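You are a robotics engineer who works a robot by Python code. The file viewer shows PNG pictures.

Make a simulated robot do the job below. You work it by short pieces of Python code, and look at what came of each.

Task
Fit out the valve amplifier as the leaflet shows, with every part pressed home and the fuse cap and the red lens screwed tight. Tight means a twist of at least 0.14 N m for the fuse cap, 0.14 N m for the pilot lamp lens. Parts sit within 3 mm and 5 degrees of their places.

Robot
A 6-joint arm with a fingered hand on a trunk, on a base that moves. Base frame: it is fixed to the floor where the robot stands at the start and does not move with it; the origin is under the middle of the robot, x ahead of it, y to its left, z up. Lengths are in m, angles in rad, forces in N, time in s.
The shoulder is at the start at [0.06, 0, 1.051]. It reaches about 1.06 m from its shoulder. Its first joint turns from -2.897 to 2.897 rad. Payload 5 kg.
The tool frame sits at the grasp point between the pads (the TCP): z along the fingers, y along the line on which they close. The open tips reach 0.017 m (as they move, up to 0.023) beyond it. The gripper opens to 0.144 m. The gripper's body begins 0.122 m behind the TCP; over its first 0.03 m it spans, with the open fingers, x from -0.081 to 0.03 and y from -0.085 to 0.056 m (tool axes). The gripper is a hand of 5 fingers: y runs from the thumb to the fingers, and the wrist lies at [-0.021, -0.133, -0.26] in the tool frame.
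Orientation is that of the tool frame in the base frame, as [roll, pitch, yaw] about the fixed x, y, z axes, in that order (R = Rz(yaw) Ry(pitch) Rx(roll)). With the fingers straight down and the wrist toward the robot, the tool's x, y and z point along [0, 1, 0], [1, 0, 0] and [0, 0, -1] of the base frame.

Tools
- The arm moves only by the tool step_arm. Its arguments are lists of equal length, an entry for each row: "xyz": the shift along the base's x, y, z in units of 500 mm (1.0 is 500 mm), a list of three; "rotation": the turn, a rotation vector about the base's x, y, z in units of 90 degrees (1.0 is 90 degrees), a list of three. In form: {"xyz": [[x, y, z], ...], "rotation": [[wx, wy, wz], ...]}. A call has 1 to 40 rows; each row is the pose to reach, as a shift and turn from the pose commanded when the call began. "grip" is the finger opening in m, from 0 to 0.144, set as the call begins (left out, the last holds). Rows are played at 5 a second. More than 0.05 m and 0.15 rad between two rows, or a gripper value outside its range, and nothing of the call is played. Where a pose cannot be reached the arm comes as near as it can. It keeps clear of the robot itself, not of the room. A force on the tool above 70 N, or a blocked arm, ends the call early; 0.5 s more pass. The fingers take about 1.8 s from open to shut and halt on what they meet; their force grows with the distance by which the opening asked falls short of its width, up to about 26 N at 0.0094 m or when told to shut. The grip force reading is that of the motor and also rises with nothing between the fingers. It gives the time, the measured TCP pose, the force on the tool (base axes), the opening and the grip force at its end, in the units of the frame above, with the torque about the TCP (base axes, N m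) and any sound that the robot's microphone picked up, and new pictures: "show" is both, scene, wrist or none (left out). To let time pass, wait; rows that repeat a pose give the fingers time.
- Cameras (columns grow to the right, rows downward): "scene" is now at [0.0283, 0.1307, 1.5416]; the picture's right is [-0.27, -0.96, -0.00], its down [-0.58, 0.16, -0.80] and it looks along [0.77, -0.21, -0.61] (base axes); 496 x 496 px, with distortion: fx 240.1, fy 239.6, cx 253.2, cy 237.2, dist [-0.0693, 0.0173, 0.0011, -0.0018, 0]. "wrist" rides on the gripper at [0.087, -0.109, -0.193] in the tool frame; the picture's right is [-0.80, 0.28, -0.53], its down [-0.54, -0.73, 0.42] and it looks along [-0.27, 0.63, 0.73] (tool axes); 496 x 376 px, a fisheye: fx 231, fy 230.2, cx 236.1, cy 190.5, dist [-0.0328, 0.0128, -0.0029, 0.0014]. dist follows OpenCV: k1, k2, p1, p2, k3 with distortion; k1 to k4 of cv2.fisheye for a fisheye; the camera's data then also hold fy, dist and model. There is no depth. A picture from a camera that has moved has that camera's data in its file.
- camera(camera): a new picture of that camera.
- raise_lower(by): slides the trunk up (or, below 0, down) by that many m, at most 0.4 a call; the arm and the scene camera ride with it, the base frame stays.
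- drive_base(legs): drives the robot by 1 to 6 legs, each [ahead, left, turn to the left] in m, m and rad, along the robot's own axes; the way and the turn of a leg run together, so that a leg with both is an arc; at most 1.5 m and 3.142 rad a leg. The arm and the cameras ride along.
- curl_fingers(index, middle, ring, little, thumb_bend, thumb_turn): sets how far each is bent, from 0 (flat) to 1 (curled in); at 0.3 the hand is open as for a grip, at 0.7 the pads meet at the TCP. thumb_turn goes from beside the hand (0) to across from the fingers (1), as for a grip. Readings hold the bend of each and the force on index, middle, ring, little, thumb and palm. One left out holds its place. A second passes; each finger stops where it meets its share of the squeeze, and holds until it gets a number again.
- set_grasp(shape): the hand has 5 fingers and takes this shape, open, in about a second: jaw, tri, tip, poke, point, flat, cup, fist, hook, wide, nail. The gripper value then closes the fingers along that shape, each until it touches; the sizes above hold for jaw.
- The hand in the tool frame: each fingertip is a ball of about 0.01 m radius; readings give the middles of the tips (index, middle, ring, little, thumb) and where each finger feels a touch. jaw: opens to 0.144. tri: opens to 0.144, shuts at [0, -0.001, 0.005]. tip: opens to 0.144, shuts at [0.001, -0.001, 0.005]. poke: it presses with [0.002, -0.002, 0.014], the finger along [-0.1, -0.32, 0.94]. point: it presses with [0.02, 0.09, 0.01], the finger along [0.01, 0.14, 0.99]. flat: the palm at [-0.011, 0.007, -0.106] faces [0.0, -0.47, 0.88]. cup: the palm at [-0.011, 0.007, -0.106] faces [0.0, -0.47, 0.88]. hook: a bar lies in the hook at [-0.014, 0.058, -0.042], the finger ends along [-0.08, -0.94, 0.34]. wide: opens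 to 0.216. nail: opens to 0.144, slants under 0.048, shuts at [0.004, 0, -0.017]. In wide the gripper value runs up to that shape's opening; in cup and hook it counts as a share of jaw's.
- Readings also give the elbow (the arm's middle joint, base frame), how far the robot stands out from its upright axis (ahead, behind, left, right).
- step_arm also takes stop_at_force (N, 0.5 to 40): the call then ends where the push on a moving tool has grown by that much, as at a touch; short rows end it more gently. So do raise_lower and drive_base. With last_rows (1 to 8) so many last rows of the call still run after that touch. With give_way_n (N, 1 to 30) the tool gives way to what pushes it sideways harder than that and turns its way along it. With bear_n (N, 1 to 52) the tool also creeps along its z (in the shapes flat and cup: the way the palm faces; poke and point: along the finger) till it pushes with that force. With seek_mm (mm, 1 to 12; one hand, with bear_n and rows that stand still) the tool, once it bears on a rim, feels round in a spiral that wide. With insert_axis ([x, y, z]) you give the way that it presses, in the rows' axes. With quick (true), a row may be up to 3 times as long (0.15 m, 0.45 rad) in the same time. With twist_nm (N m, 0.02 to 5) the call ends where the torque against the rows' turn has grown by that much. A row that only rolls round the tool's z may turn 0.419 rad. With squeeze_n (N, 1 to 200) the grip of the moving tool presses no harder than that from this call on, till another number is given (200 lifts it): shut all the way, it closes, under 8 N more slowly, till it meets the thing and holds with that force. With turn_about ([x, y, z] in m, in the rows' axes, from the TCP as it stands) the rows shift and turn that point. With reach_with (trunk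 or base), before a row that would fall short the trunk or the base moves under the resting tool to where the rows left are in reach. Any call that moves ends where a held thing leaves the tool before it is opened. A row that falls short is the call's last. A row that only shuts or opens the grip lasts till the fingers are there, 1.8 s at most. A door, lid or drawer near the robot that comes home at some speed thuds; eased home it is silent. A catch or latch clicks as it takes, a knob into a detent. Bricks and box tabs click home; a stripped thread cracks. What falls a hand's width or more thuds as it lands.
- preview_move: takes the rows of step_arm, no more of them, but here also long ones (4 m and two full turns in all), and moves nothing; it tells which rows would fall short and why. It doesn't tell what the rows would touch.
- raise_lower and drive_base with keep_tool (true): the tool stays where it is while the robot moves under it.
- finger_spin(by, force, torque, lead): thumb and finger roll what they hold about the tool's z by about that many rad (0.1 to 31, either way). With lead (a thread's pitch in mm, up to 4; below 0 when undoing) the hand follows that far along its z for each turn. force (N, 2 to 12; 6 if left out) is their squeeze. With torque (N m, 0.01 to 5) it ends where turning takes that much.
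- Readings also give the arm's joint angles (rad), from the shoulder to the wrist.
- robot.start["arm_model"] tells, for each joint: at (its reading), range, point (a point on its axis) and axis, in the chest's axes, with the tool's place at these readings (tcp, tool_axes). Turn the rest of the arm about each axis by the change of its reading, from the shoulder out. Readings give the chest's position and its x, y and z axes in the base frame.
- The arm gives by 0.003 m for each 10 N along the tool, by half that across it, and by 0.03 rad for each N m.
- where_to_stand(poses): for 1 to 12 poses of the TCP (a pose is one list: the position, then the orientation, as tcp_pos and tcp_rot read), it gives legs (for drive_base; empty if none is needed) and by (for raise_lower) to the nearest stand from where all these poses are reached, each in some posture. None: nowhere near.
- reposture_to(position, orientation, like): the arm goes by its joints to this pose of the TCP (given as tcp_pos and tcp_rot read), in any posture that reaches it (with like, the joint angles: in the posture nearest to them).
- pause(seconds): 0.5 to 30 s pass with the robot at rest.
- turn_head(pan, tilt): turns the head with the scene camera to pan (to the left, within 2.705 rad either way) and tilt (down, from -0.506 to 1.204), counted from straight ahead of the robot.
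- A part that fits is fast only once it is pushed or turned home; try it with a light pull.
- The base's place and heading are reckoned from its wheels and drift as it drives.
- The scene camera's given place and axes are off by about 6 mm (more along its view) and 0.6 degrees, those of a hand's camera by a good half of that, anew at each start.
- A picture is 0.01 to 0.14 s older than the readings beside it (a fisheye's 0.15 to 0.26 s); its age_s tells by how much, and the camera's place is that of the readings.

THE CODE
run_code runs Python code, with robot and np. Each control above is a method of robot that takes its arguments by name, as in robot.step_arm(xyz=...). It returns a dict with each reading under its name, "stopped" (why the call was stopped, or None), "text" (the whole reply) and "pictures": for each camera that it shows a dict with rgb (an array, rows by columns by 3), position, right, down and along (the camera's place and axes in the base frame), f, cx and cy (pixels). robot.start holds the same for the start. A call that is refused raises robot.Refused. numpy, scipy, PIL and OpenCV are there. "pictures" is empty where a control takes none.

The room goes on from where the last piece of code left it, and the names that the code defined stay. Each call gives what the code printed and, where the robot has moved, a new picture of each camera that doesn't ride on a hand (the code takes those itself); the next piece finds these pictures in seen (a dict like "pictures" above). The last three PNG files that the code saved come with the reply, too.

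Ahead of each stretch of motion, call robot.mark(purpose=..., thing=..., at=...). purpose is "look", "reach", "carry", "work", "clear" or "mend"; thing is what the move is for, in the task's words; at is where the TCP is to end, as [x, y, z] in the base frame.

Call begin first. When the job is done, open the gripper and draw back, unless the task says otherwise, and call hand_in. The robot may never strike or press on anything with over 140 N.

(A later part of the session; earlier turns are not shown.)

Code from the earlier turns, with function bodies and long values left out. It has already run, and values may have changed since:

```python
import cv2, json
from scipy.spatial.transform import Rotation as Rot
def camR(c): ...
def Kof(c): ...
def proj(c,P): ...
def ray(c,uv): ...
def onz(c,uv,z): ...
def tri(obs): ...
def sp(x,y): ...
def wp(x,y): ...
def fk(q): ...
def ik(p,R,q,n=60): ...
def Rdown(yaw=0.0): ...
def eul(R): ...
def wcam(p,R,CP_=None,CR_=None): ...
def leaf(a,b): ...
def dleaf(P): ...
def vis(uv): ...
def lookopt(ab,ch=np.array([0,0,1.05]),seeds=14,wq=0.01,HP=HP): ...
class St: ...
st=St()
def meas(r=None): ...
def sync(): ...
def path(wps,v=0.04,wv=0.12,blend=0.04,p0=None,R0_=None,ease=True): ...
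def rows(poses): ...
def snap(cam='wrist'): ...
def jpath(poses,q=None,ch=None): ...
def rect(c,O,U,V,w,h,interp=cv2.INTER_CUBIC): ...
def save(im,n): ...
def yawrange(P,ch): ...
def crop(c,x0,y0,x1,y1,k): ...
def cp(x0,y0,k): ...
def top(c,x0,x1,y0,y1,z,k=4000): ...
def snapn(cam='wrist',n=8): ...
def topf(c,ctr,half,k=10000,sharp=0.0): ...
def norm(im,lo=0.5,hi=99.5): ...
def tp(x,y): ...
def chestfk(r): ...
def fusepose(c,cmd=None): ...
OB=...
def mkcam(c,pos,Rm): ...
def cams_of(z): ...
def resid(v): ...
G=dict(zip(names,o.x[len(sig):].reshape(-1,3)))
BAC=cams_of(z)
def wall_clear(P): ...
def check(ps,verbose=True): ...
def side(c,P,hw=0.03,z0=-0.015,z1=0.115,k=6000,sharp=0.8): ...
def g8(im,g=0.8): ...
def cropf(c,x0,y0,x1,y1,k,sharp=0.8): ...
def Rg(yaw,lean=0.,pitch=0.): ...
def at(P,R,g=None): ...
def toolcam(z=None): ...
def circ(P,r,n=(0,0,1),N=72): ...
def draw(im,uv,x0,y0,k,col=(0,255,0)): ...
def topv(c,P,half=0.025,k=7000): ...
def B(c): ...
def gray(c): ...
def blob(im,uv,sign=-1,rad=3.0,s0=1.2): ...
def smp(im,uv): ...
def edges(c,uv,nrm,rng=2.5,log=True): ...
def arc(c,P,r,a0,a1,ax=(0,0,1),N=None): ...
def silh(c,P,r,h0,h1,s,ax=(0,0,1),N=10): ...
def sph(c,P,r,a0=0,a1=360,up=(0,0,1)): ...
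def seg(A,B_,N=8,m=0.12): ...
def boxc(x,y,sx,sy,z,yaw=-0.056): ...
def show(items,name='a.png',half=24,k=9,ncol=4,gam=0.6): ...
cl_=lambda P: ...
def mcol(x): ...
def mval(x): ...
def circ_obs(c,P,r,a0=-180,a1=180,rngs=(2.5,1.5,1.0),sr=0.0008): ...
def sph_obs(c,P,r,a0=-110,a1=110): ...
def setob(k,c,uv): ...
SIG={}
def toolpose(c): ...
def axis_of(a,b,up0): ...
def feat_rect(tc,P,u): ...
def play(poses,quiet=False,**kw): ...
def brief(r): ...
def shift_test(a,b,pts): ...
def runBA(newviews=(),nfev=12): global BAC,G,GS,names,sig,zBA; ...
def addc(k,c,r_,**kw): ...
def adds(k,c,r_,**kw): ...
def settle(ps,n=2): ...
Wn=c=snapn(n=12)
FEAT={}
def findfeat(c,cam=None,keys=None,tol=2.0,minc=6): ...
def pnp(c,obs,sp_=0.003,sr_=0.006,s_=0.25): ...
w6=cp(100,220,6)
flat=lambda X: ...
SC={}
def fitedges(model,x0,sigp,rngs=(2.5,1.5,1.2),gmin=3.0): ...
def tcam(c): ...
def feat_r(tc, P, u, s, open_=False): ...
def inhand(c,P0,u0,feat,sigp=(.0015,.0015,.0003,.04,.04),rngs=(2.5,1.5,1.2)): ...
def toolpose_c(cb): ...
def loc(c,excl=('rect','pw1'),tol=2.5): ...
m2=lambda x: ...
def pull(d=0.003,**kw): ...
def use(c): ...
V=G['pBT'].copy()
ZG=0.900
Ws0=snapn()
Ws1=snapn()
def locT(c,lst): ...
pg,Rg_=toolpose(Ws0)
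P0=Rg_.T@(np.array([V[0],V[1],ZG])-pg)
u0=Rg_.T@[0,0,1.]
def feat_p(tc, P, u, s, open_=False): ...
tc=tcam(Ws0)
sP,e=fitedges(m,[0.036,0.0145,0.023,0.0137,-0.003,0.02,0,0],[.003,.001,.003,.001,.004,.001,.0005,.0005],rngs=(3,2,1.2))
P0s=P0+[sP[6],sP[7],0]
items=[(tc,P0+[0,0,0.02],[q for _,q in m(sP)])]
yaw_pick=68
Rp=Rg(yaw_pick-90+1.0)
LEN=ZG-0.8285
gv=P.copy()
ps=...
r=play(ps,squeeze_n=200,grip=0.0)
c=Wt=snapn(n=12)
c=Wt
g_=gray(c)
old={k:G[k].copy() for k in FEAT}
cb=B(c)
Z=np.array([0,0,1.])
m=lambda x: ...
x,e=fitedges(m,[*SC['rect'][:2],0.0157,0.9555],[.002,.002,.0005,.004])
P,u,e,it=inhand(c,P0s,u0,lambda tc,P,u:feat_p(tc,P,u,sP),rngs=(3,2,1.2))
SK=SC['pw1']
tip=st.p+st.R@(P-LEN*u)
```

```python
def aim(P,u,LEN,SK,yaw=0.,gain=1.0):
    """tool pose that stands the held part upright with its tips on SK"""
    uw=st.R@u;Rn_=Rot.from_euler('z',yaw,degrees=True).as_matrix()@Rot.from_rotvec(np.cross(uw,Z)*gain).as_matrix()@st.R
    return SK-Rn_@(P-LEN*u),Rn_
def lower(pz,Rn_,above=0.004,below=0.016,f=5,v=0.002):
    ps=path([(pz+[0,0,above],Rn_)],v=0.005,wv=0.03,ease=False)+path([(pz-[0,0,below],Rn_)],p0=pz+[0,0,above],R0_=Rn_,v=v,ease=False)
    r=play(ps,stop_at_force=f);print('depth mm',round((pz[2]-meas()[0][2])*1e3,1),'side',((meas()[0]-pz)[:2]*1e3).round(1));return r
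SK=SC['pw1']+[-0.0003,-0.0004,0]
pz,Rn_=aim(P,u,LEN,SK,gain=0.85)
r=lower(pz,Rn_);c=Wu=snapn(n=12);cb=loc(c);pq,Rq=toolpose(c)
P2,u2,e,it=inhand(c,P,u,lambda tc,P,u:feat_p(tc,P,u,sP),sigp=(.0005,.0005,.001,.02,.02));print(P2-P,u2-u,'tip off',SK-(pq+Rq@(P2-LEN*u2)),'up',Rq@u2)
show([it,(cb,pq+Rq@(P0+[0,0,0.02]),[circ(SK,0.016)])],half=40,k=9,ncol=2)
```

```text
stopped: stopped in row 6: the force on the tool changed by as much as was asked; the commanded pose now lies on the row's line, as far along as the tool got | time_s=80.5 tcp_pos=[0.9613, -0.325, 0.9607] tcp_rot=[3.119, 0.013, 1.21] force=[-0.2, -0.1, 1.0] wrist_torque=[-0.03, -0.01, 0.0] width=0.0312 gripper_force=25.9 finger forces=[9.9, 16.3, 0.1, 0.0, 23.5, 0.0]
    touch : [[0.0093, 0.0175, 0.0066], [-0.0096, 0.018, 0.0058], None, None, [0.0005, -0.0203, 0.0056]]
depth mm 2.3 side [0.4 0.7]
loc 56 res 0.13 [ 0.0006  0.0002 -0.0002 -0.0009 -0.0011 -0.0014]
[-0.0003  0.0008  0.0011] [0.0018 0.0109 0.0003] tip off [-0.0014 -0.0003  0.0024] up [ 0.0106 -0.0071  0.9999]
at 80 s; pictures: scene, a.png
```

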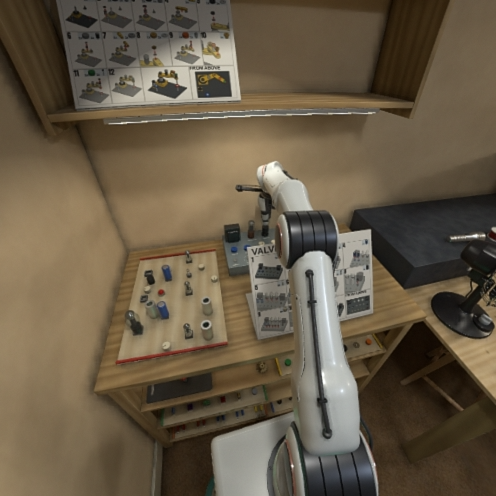

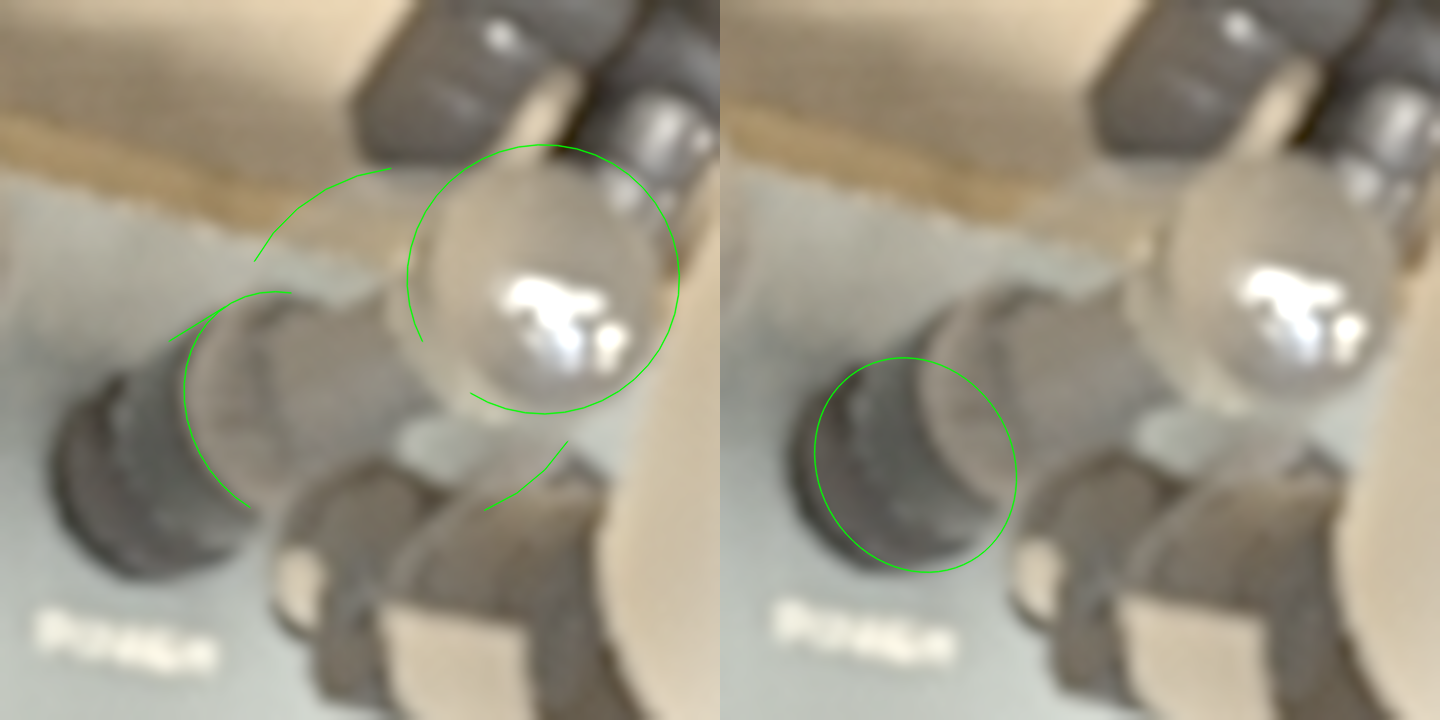

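```python
robot.mark(purpose='work',thing='power valve',at=[0.961,-0.325,0.951])
sync();st.R=Rn_.copy();z0=meas()[0][2]
r=play(path([(st.p-[0,0,0.024],st.R)],v=0.0015,ease=False),stop_at_force=20);print('sank',z0-meas()[0][2]);c=Wv=snapn(n=12);cb=loc(c);pq,Rq=toolpose(c)
P2,u2,e,it=inhand(c,P,u,lambda tc,P,u:feat_p(tc,P,u,sP),sigp=(.0005,.0005,.002,.03,.03));print(P2-P,u2-u,'tip off',SK-(pq+Rq@(P2-LEN*u2)),'up',Rq@u2)
show([it,(cb,pq+Rq@(P0+[0,0,0.02]),[circ(SK,0.016)])],half=40,k=9,ncol=2)
```

```text
stopped: stopped in row 12: the force on the tool changed by as much as was asked; the commanded pose now lies on the row's line, as far along as the tool got | time_s=83.5 tcp_pos=[0.9634, -0.3251, 0.9627] tcp_rot=[3.109, 0.01, 1.212] force=[-0.7, 1.1, 2.6] wrist_torque=[0.01, 0.04, 0.0] width=0.0325 gripper_force=25.9 finger forces=[11.3, 13.6, 0.1, 0.0, 23.7, 0.1]
    touch : [[0.0091, 0.0187, 0.005], [-0.0106, 0.0184, 0.0056], None, None, [0.0009, -0.021, 0.0071]]
sank -0.0020000000000000018
loc 56 res 0.13 [ 0.0004  0.0001 -0.0012 -0.0006 -0.0003 -0.0002]
[-0.0002  0.0005  0.0011] [-0.0003 -0.0057 -0.0001] tip off [-0.0043  0.0004  0.0025] up [-0.0143 -0.0022  0.9999]
at 83 s; pictures: scene, a.png
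```

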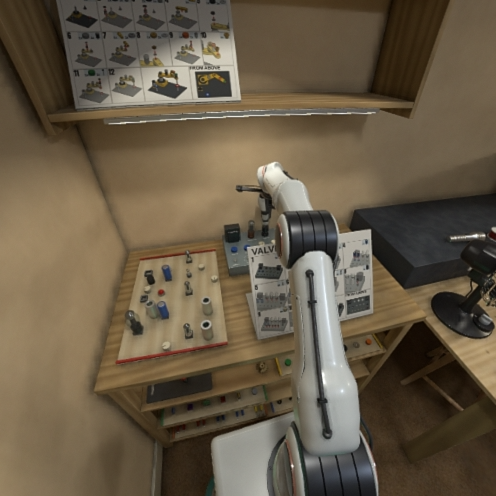

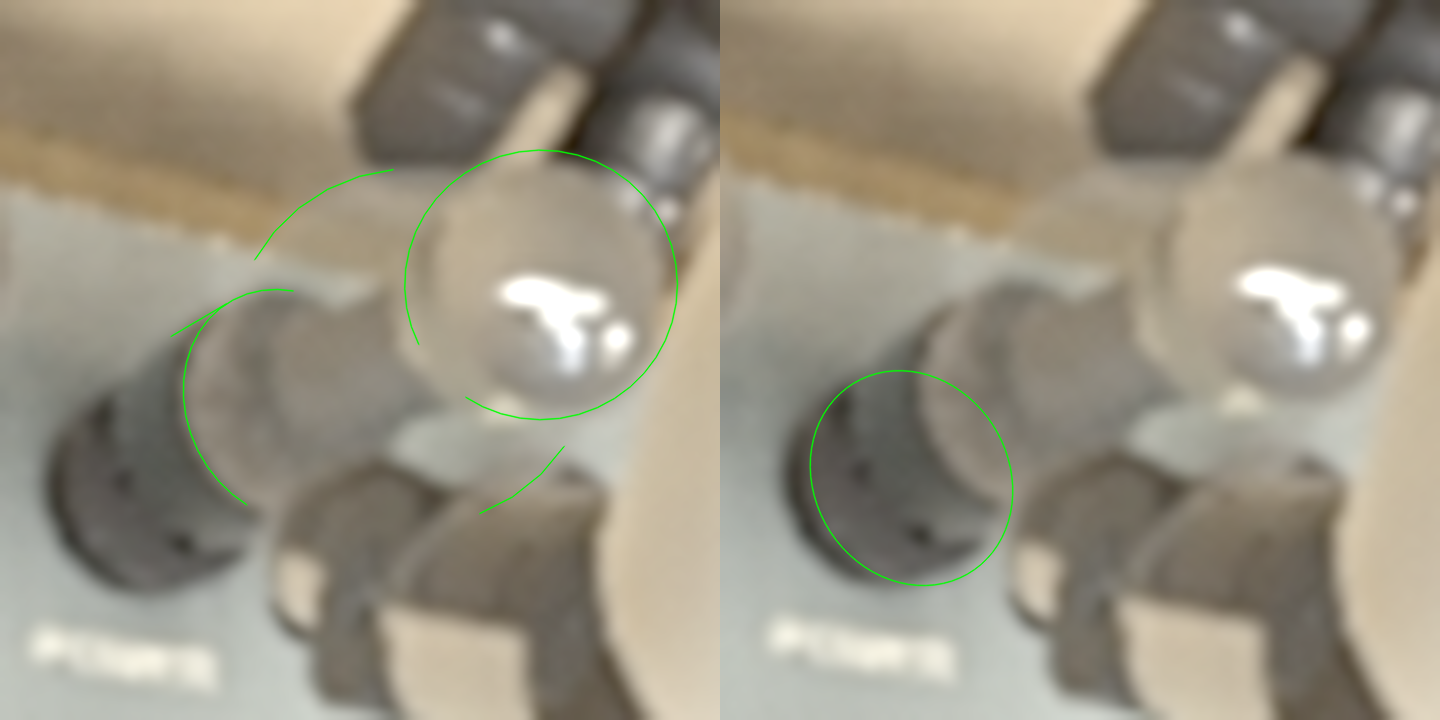

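```python
LEN=ZG-0.8285-0.0015
def look(P,u,feat,SK,LEN,excl,sigp=(.0005,.0005,.0005,.02,.02),half=40):
    c=snapn(n=12);cb=loc(c,excl);use(c)
    P2,u2,e,it=inhand(c,P,u,feat,sigp=sigp);off=SK-(st.p+st.R@(P2-LEN*u2))
    print('tip off mm',(off*1e3).round(1),'up',(st.R@u2).round(3),'in hand',(P2*1e3).round(1),u2.round(3))
    show([it,(cb,st.p+st.R@(P+[0,0,0.02]),[circ(SK,0.0145)]+[G[k][None] for k in FEAT if '_h' in k and np.linalg.norm(G[k]-SK)<0.015])],half=half,k=9,ncol=2)
    return c,P2,u2,off
fp=lambda tc,P,u:feat_p(tc,P,u,sP)
use(Wv);P=(P+P2)/2*[1,1,0]+[0,0,P[2]];u=(u+u2)/2;u/=np.linalg.norm(u)
pz,Rn_=aim(P,u,LEN,SK)
r=play(settle([(st.p+[0,0,0.0025],st.R),((st.p+pz)/2+[0,0,0.003],Rn_),(pz+[0,0,0.002],Rn_)],2))
c,P2,u2,off=look(P,u,fp,SK,LEN,('rect','pw1'))
```

```text
stopped: None | time_s=85.1 tcp_pos=[0.9599, -0.3247, 0.9622] tcp_rot=[3.124, 0.025, 1.207] force=[0.0, 0.3, 0.0] mean force=[0.11, 0.09, -0.61] wrist_torque=[0.0, 0.02, 0.0] width=0.0322 gripper_force=26.6 finger forces=[10.9, 13.3, 0.0, 0.0, 22.5, 0.1]
    touch : [[0.0089, 0.0175, 0.0048], [-0.0104, 0.0169, 0.0057], None, None, [0.0006, -0.0212, 0.0058]]
loc 62 res 0.13 [-0.0005 -0.0002 -0.0009 -0.0007 -0.0007  0.0001]
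tip off mm [2.  0.6 0.4] up [0.009 0.01  1.   ] in hand [ 1.4 -0.2  6.5] [-0.012  0.023 -1.   ]
at 85 s; pictures: scene, a.png
```

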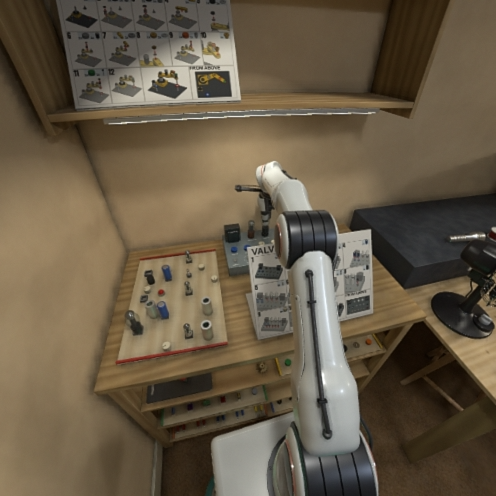

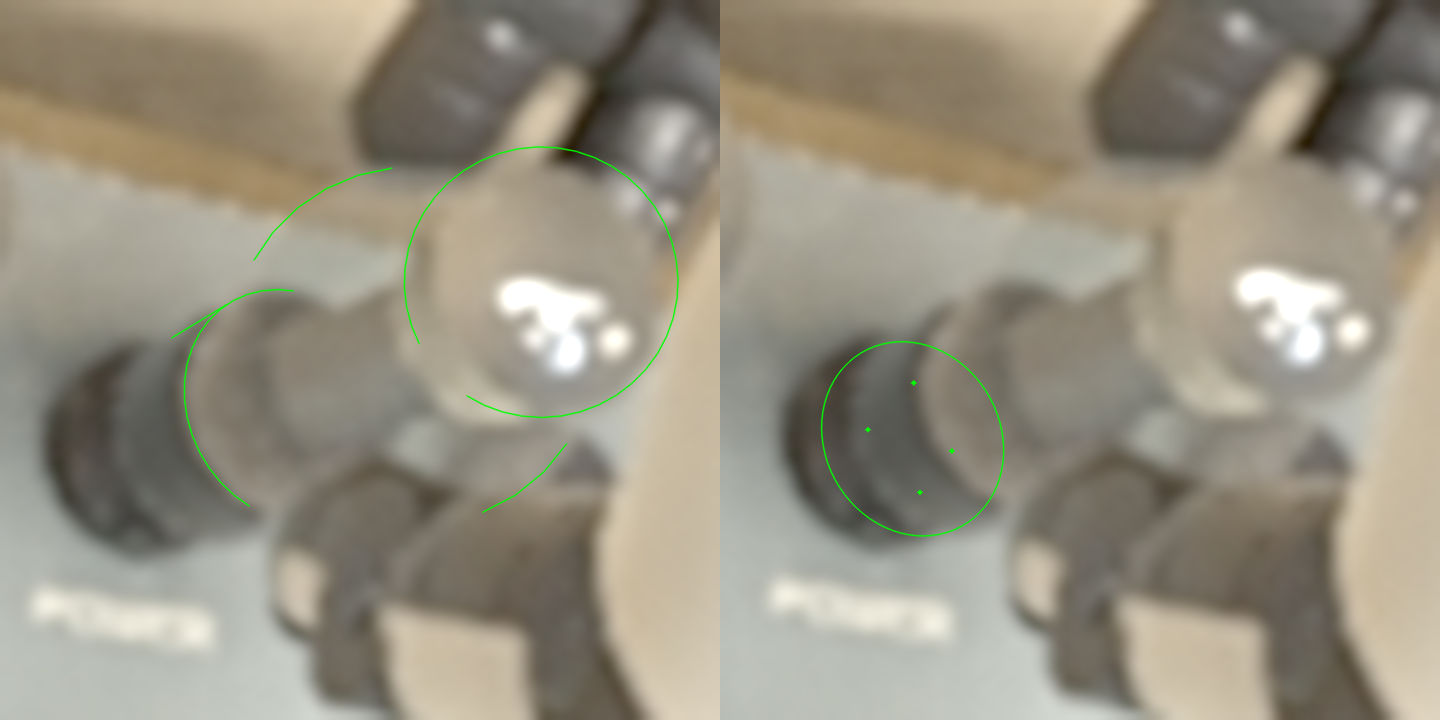

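```python
P,u=P2,u2;LEN-=0.001
pz,Rn_=aim(P,u,LEN,SK,gain=0.6)
h=st.p[2]-pz[2];print(h)
ps=[(pz+[0,0,h],Rn_)]*2+path([(pz-[0,0,0.014],Rn_)],p0=pz+[0,0,h],R0_=Rn_,v=0.001,ease=False)
r=play(ps,stop_at_force=3);print('depth',pz[2]-meas()[0][2])
c,P2,u2,off=look(P,u,fp,SK,LEN,('rect','pw1'))
```

```text
0.0006210366057863848
stopped: stopped in row 6: the force on the tool changed by as much as was asked; the commanded pose now lies on the row's line, as far along as the tool got | time_s=86.8 tcp_pos=[0.9606, -0.3237, 0.9619] tcp_rot=[3.127, 0.017, 1.206] force=[0.0, 0.0, 0.7] wrist_torque=[0.0, 0.02, -0.02] width=0.0322 gripper_force=25.4 finger forces=[11.0, 13.4, 0.0, 0.0, 22.8, 0.1]
    touch : [[0.0093, 0.0185, 0.005], [-0.0096, 0.0186, 0.0047], None, None, [0.0005, -0.0209, 0.0059]]
depth -0.0010443400491195742
loc 61 res 0.13 [ 0.0004  0.0004 -0.001  -0.0006 -0.0007 -0.0002]
tip off mm [-0.1 -1.2 -0.4] up [0.002 0.012 1.   ] in hand [ 1.5 -0.4  6.5] [-0.005  0.014 -1.   ]
at 87 s; pictures: scene, a.png
```

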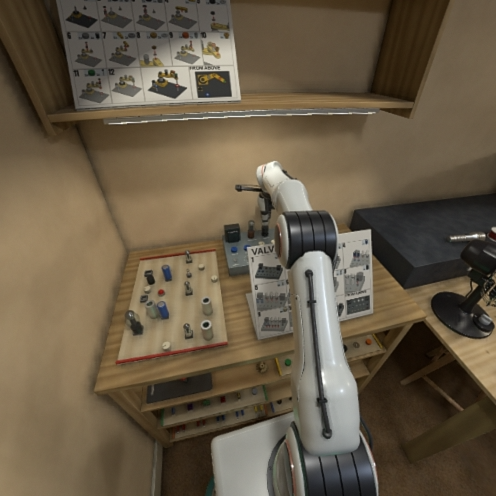

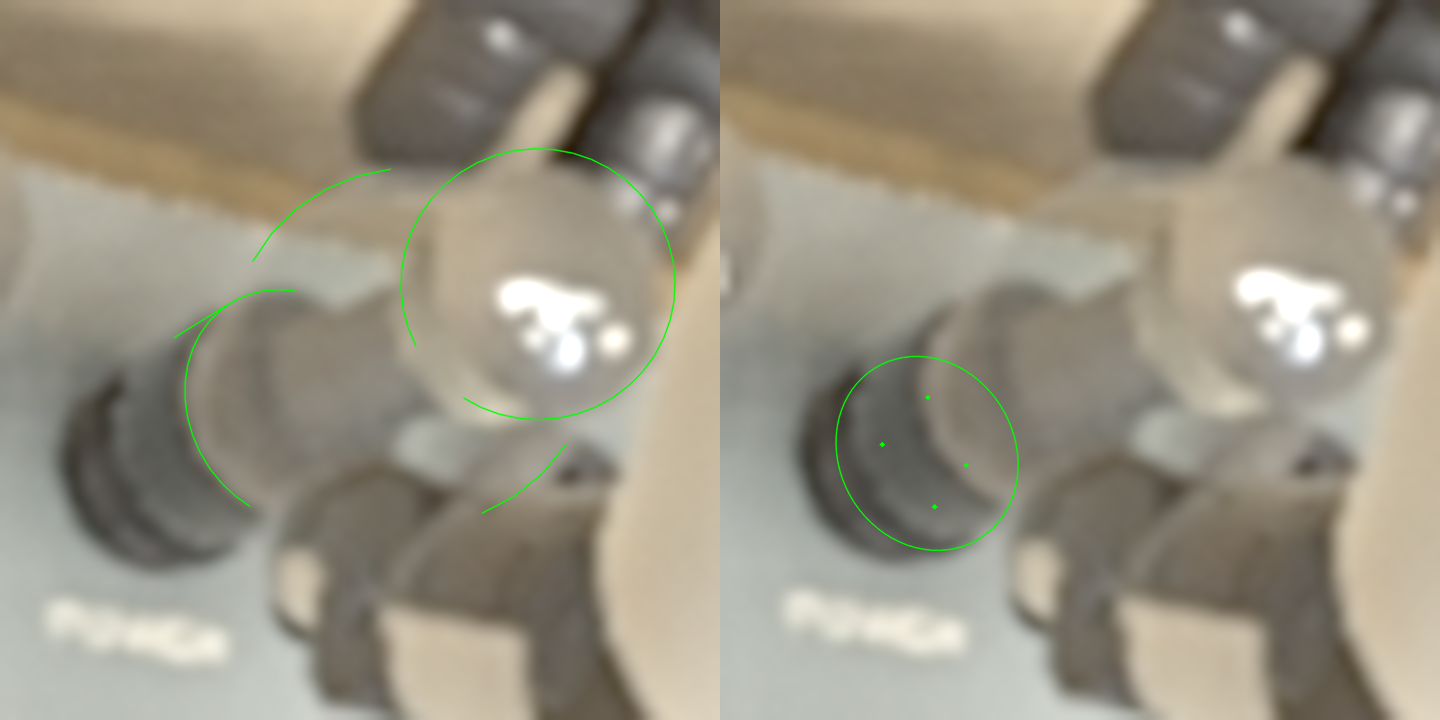

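```python
t0=st.r['time_s']
r=play([(st.p,st.R)]*3,bear_n=22,seek_mm=2);print('took',r['time_s']-t0)
c,P2,u2,off=look(P,u,fp,SK,LEN,('rect','pw1'),sigp=(.0007,.0007,.002,.03,.03));print(Rot.from_matrix(st.R@Rn_.T).as_rotvec(degrees=True))
```

```text
stopped: stopped in row 3: it sank and bears again, or is held from two sides; the commanded pose is now the measured one | time_s=91.0 tcp_pos=[0.9612, -0.3235, 0.9504] tcp_rot=[-3.129, 0.022, 1.261] force=[-0.8, 0.3, 3.6] mean force=[-0.69, 0.19, 7.49] wrist_torque=[0.04, 0.14, 0.01] width=0.0324 gripper_force=25.5 finger forces=[11.4, 13.7, 0.0, 0.1, 24.6, 0.1]
    touch : [[0.009, 0.0173, 0.0049], [-0.0097, 0.018, 0.0068], None, None, [0.0002, -0.0203, 0.0057]]
    the tool went since the first touch : [0.0006, -0.0003, -0.0108]
    heard : snap
took 4.200000000000003
loc 59 res 0.15 [ 0.0009  0.0002 -0.0004 -0.0008 -0.0017 -0.0028]
tip off mm [ 0.4  0.1 11.8] up [0.019 0.024 1.   ] in hand [ 1.2 -0.6  8.1] [ 0.005  0.    -1.   ]
[0.2615 1.8161 2.848 ]
at 91 s; pictures: scene, a.png
```

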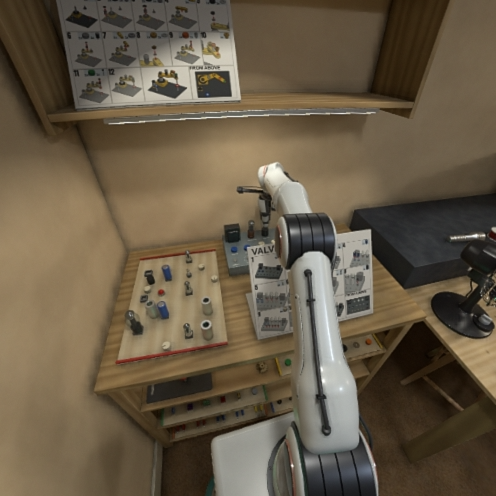

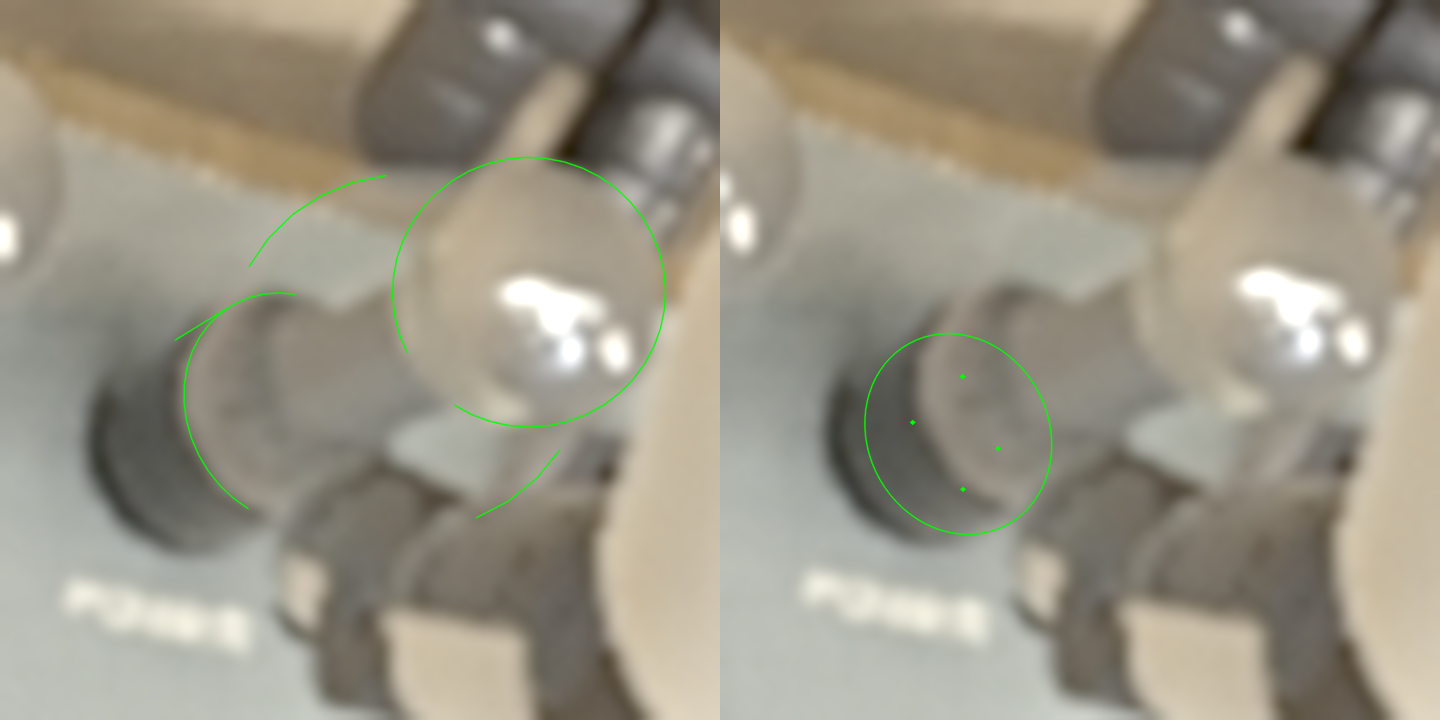

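```python
r=pull(0.0035);assert r['mean force'][2]<-1.5
def leave_and_reach(thing,nxt,rise,wps,grip0,grip1,hovat):
    p_=st.p.copy();R_=st.R.copy()
    ps=[(p_,R_)]*2+settle(path([(p_+[0,0,rise],R_)]+wps,v=0.04,blend=0.025),2)
    assert check(ps)
    robot.mark(purpose='clear',thing=thing,at=list(map(float,p_+[0,0,rise])))
    k=2+next(i for i,(p,_) in enumerate(ps[2:]) if p[2]>p_[2]+rise*0.7)+1
    r=play(ps[:k],grip=grip0,quiet=True)
    robot.mark(purpose='reach',thing=nxt,at=list(map(float,hovat)))
    return play(ps[k:],grip=grip1)
R1=Rg(68);V=G['pAT'].copy();hov=at([V[0],V[1],0.955],R1)
p_=st.p.copy();R_=st.R.copy()
ps=[(p_,R_)]*2+settle(path([(p_+[0,0,0.075],R_),(np.array([0.86,-0.1,1.025]),Rg(10)),(hov[0]+[0.02,-0.03,0.04],Rg(60)),hov],v=0.04,blend=0.025),2)
assert check(ps)
robot.mark(purpose='clear',thing='power valve',at=list(map(float,p_+[0,0,0.075])))
r=play(ps[:2],grip=0.056,quiet=True)
robot.mark(purpose='reach',thing='power valve',at=[float(V[0]),float(V[1]),0.906])
r=play(ps[2:]);c=Wr2=snapn()
save(cv2.resize(g8(c['f32'],0.7),None,fx=3,fy=3,interpolation=cv2.INTER_CUBIC),'w.png')
```

```text
pull None [0.9609, -0.3235, 0.9508] [0.13, -0.67, -2.89] [-0.5, -0.7, -3.6] None
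n=25 leaf 0.108 wall 0.013 shelf 0.045 ikerr 0.0000 dqmax 0.12 qend [-0.51  0.25  0.    1.83  0.48  0.75 -1.33] ['every row is in reach']
stopped: None | time_s=99.0 tcp_pos=[0.6233, 0.2069, 0.9591] tcp_rot=[3.141, 0.0, 2.756] force=[0.5, -0.1, 0.1] mean force=[0.04, 0.15, 0.01] wrist_torque=[-0.01, 0.03, 0.02] width=0.0572 gripper_force=0.1 finger forces=[0.0, 0.0, 0.0, 0.0, 0.0, 0.0]
at 99 s; pictures: scene, w.png
```

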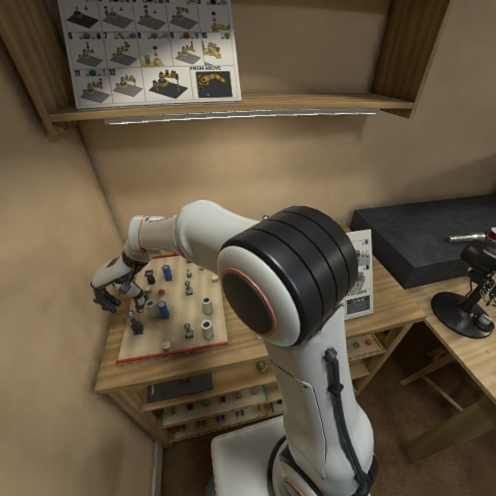

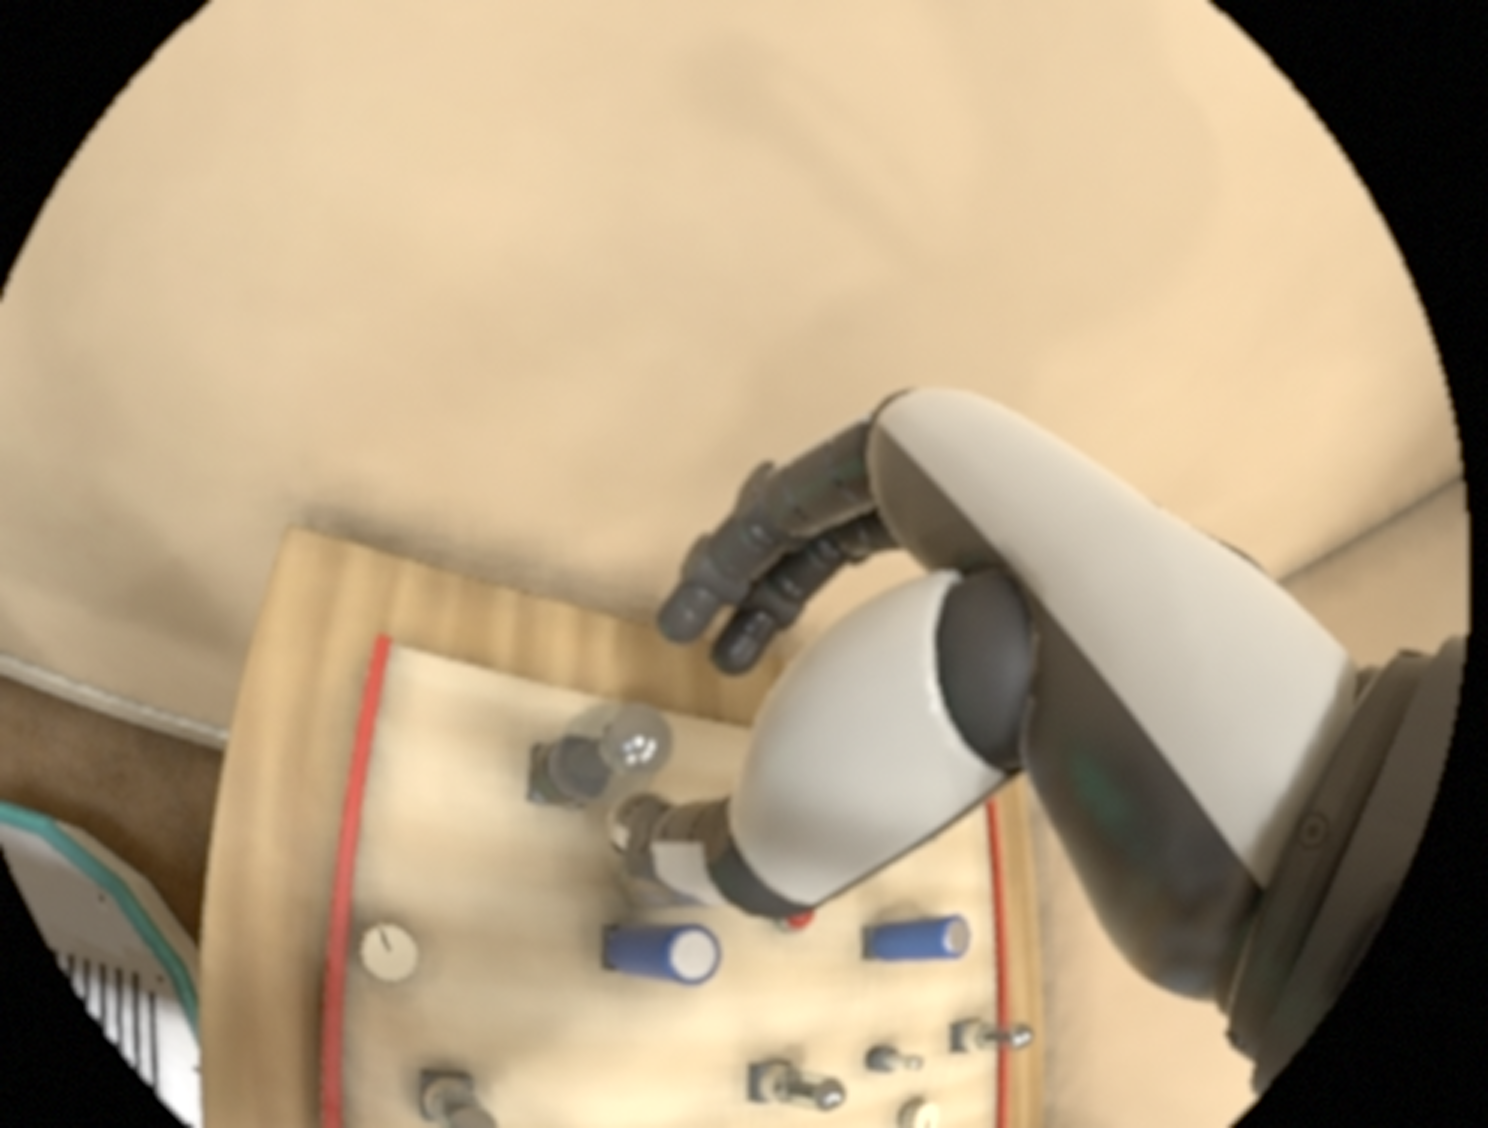

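```python
c=Wr2;items=[]
for k,r_ in[('capA',0.0103),('capB',0.0103),('knA',0.0118)]: addc(k,c,r_,rngs=(2,1.2,1))
adds('pAT',c,0.0142);adds('svB',c,0.0105,a0=-80,a1=80);adds('svC',c,0.0105,a0=-80,a1=80)
setob('rail_nl',c,wp(383,634))
runBA([c]);show(items,half=20,k=6,ncol=6)
use(c);V=G['pAT'].copy();print(V);gp=np.array([0.0008,0.0,0.005]);ZG=0.900;tg=at([V[0],V[1],ZG],R1)
ps=settle(path([(tg[0]+[0,0,0.035],R1),tg],v=0.025,blend=0.01),1)
r=play(ps);Ws0=snapn()
r=play([(st.p,st.R)]*2,grip=0.0,squeeze_n=4);print(r['fingertips']);Ws1=snapn()
for c in(Ws0,Ws1): locT(c,[('capA',0.0103),('knA',0.0118)])
pg,Rg_=toolpose(Ws0);P0=Rg_.T@(np.array([V[0],V[1],ZG])-pg);u0=Rg_.T@[0,0,1.];print(P0,u0,pg)
tc=tcam(Ws0);m=lambda x:[(tc,q) for q in feat_p(tc,P0+[x[6],x[7],0],u0,x,True)]
sP2,e=fitedges(m,list(sP[:6])+[0,0],[.001,.0002,.001,.0002,.001,.0002,.0007,.0007],rngs=(3,2,1.2));print(sP2,e);P0s=P0+[sP2[6],sP2[7],0]
items=[(tc,P0+[0,0,0.02],[q for _,q in m(sP2)])];fp=lambda tc,P,u:feat_p(tc,P,u,sP2)
P,u,e,it=inhand(Ws1,P0s,u0,fp);print(P,u);items.append(it);show(items,'w.png',half=36,k=8,ncol=3)
```

```text
hand-eye [-0.0025  0.0025 -0.002   0.0057 -0.0065  0.0034] +- [0.0005 0.0005 0.0016 0.0015 0.0013 0.0013] rms 0.84
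[0.6218 0.2082 0.9245]
stopped: None | time_s=100.4 tcp_pos=[0.6222, 0.2071, 0.9044] tcp_rot=[-3.14, 0.0, 2.758] force=[-0.3, -0.1, -0.3] wrist_torque=[0.02, -0.01, 0.04] width=0.0572 gripper_force=0.0 finger forces=[0.1, 0.0, 0.1, 0.1, 0.1, 0.0]
stopped: None | time_s=102.1 tcp_pos=[0.6221, 0.2072, 0.9049] tcp_rot=[3.141, 0.0, 2.758] force=[0.2, 0.2, 0.4] mean force=[-0.03, 0.14, 0.25] wrist_torque=[0.02, 0.01, -0.02] width=0.0369 gripper_force=2.6 finger forces=[1.0, 2.1, 0.0, 0.1, 2.4, 0.0]
    touch : [[0.0077, 0.0198, 0.0057], [-0.01, 0.0203, 0.0055], None, None, [0.0013, -0.0203, 0.0045]]
[[0.0119, 0.0273, 0.0063], [-0.012, 0.0278, 0.0042], [-0.036, -0.0099, -0.0831], [-0.0512, -0.0104, -0.0919], [-0.0001, -0.0301, 0.0043]]
locT [0.49 0.31] [ 0.0008  0.0005  0.0004 -0.0003 -0.0007  0.0016]
locT [0.38 0.24] [ 0.0003  0.0005 -0.0009  0.      0.0002  0.0013]
[0.0006 0.0005 0.0048] [-0.0008 -0.0016 -1.    ] [0.6222 0.2075 0.9048]
[ 0.0342  0.0155  0.022   0.0145 -0.0024  0.0211  0.0002  0.0006] [0.0006 0.0001 0.0004 0.0001 0.0007 0.0001 0.0002 0.0003]
[-0.0001  0.0006  0.0049] [ 0.0041  0.0009 -1.    ]
at 102 s; pictures: scene, a.png, w.png
```

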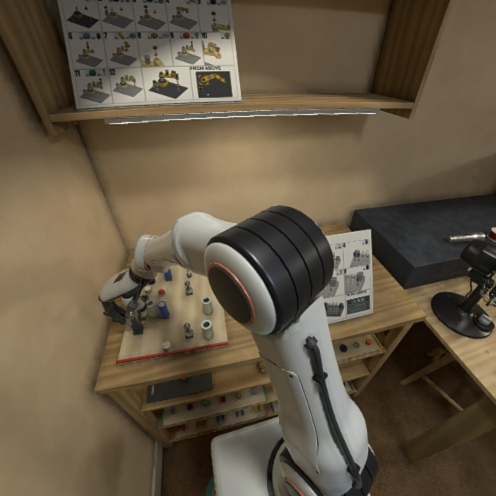

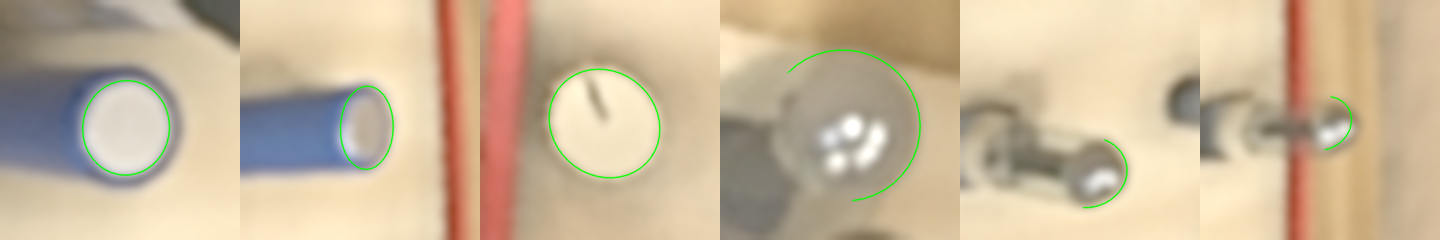

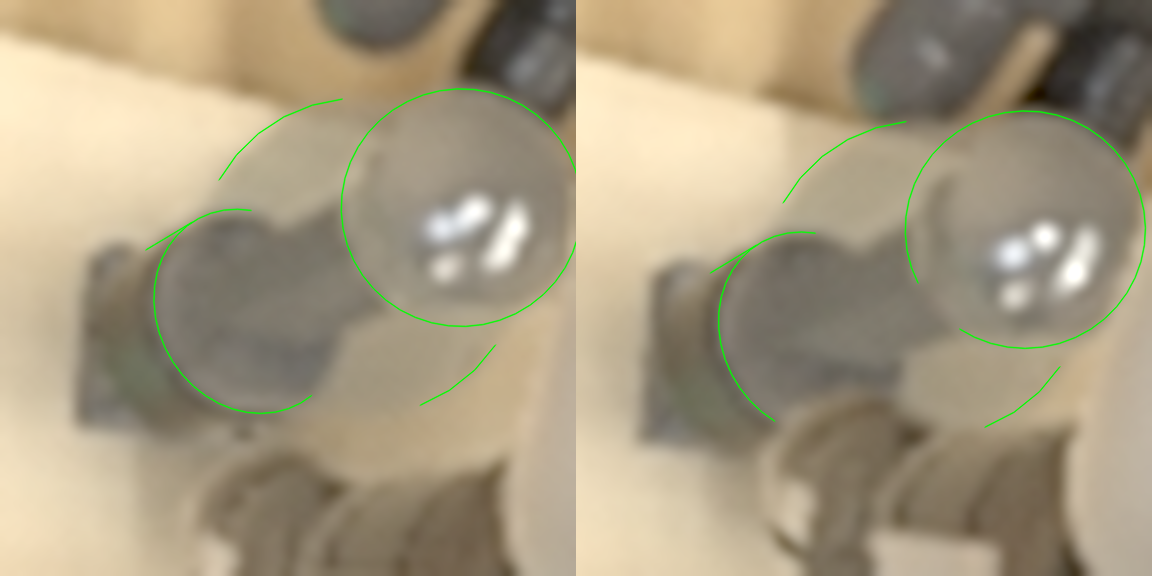

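```python
Rp=Rg(68-90+2.5);SK=SC['pw1']+[-0.0003,-0.0004,0]+(SC['pw1']-SC['rect']);print(SK,G['pw2']);LEN=ZG-0.831
robot.mark(purpose='carry',thing='power valve',at=[float(SK[0]),float(SK[1]),0.951])
use(Ws1);gv=P.copy()
ps=[(st.p+[0,0,0.002],st.R),(st.p+[0,0,0.007],st.R)]
ps+=settle(path([(st.p+[0,0,0.095],st.R),at([0.79,0.0,1.01],Rg(25),gv),at([0.86,-0.22,1.012],Rg(-10),gv),at([0.895,-0.375,1.01],Rp,gv),at([SK[0],SK[1],0.995],Rp,gv),at([SK[0],SK[1],SK[2]+LEN+0.007],Rp,gv)],p0=ps[-1][0],R0_=st.R,v=0.04,blend=0.022),2)
assert check(ps)
r=play(ps,squeeze_n=200,grip=0.0);print(r['fingertips'])
for j in range(4): G[f'pw2_h{j}']=G[f'pw1_h{j}']+(SC['pw1']-SC['rect']);FEAT[f'pw2_h{j}']=-1
c=snapn(n=12);cb=loc(c,('rect','pw'));use(c);Wx=c
P2,u2,e,it=inhand(c,P,u,fp,rngs=(3,2,1.2));off=SK-(st.p+st.R@(P2-LEN*u2));print('off',off,'up',st.R@u2,P2,u2)
show([it,(cb,st.p+st.R@(P+[0,0,0.02]),[circ(SK,0.016)]+[G[f'pw2_h{j}'][None] for j in range(4)])],half=40,k=9,ncol=2)
save(cv2.resize(g8(c['f32'],0.7),None,fx=3,fy=3,interpolation=cv2.INTER_CUBIC),'w.png')
```

```text
[ 0.9582 -0.3908  0.8853] [ 0.9586 -0.3891  0.8843]
n=28 leaf 0.108 wall 0.014 shelf 0.064 ikerr 0.0000 dqmax 0.19 qend [ 0.29  0.84  0.    0.9  -0.28  0.88 -0.15] ['every row is in reach']
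stopped: None | time_s=108.7 tcp_pos=[0.9584, -0.3906, 0.9678] tcp_rot=[3.14, -0.004, 1.234] force=[-0.3, 1.0, 0.2] mean force=[0.13, 0.01, -0.58] wrist_torque=[-0.04, 0.02, 0.0] width=0.0319 gripper_force=26.1 finger forces=[10.6, 14.1, 0.0, 0.0, 24.0, 0.1]
    touch : [[0.0081, 0.0191, 0.0057], [-0.0113, 0.0199, 0.0052], None, None, [-0.0005, -0.0204, 0.0045]]
[[0.0116, 0.0248, 0.0054], [-0.0127, 0.0268, 0.0053], [-0.0356, -0.0056, -0.0932], [-0.0533, -0.0081, -0.1004], [-0.0012, -0.0288, 0.0038]]
loc 62 res 0.13 [ 0.0005 -0.0006  0.0003 -0.0013 -0.0011 -0.001 ]
off [-0.0006  0.0001 -0.0089] up [ 0.011  -0.0223  0.9997] [-0.0007  0.0015  0.0049] [-0.0157  0.0202 -0.9997]
at 109 s; pictures: scene, a.png, w.png
```

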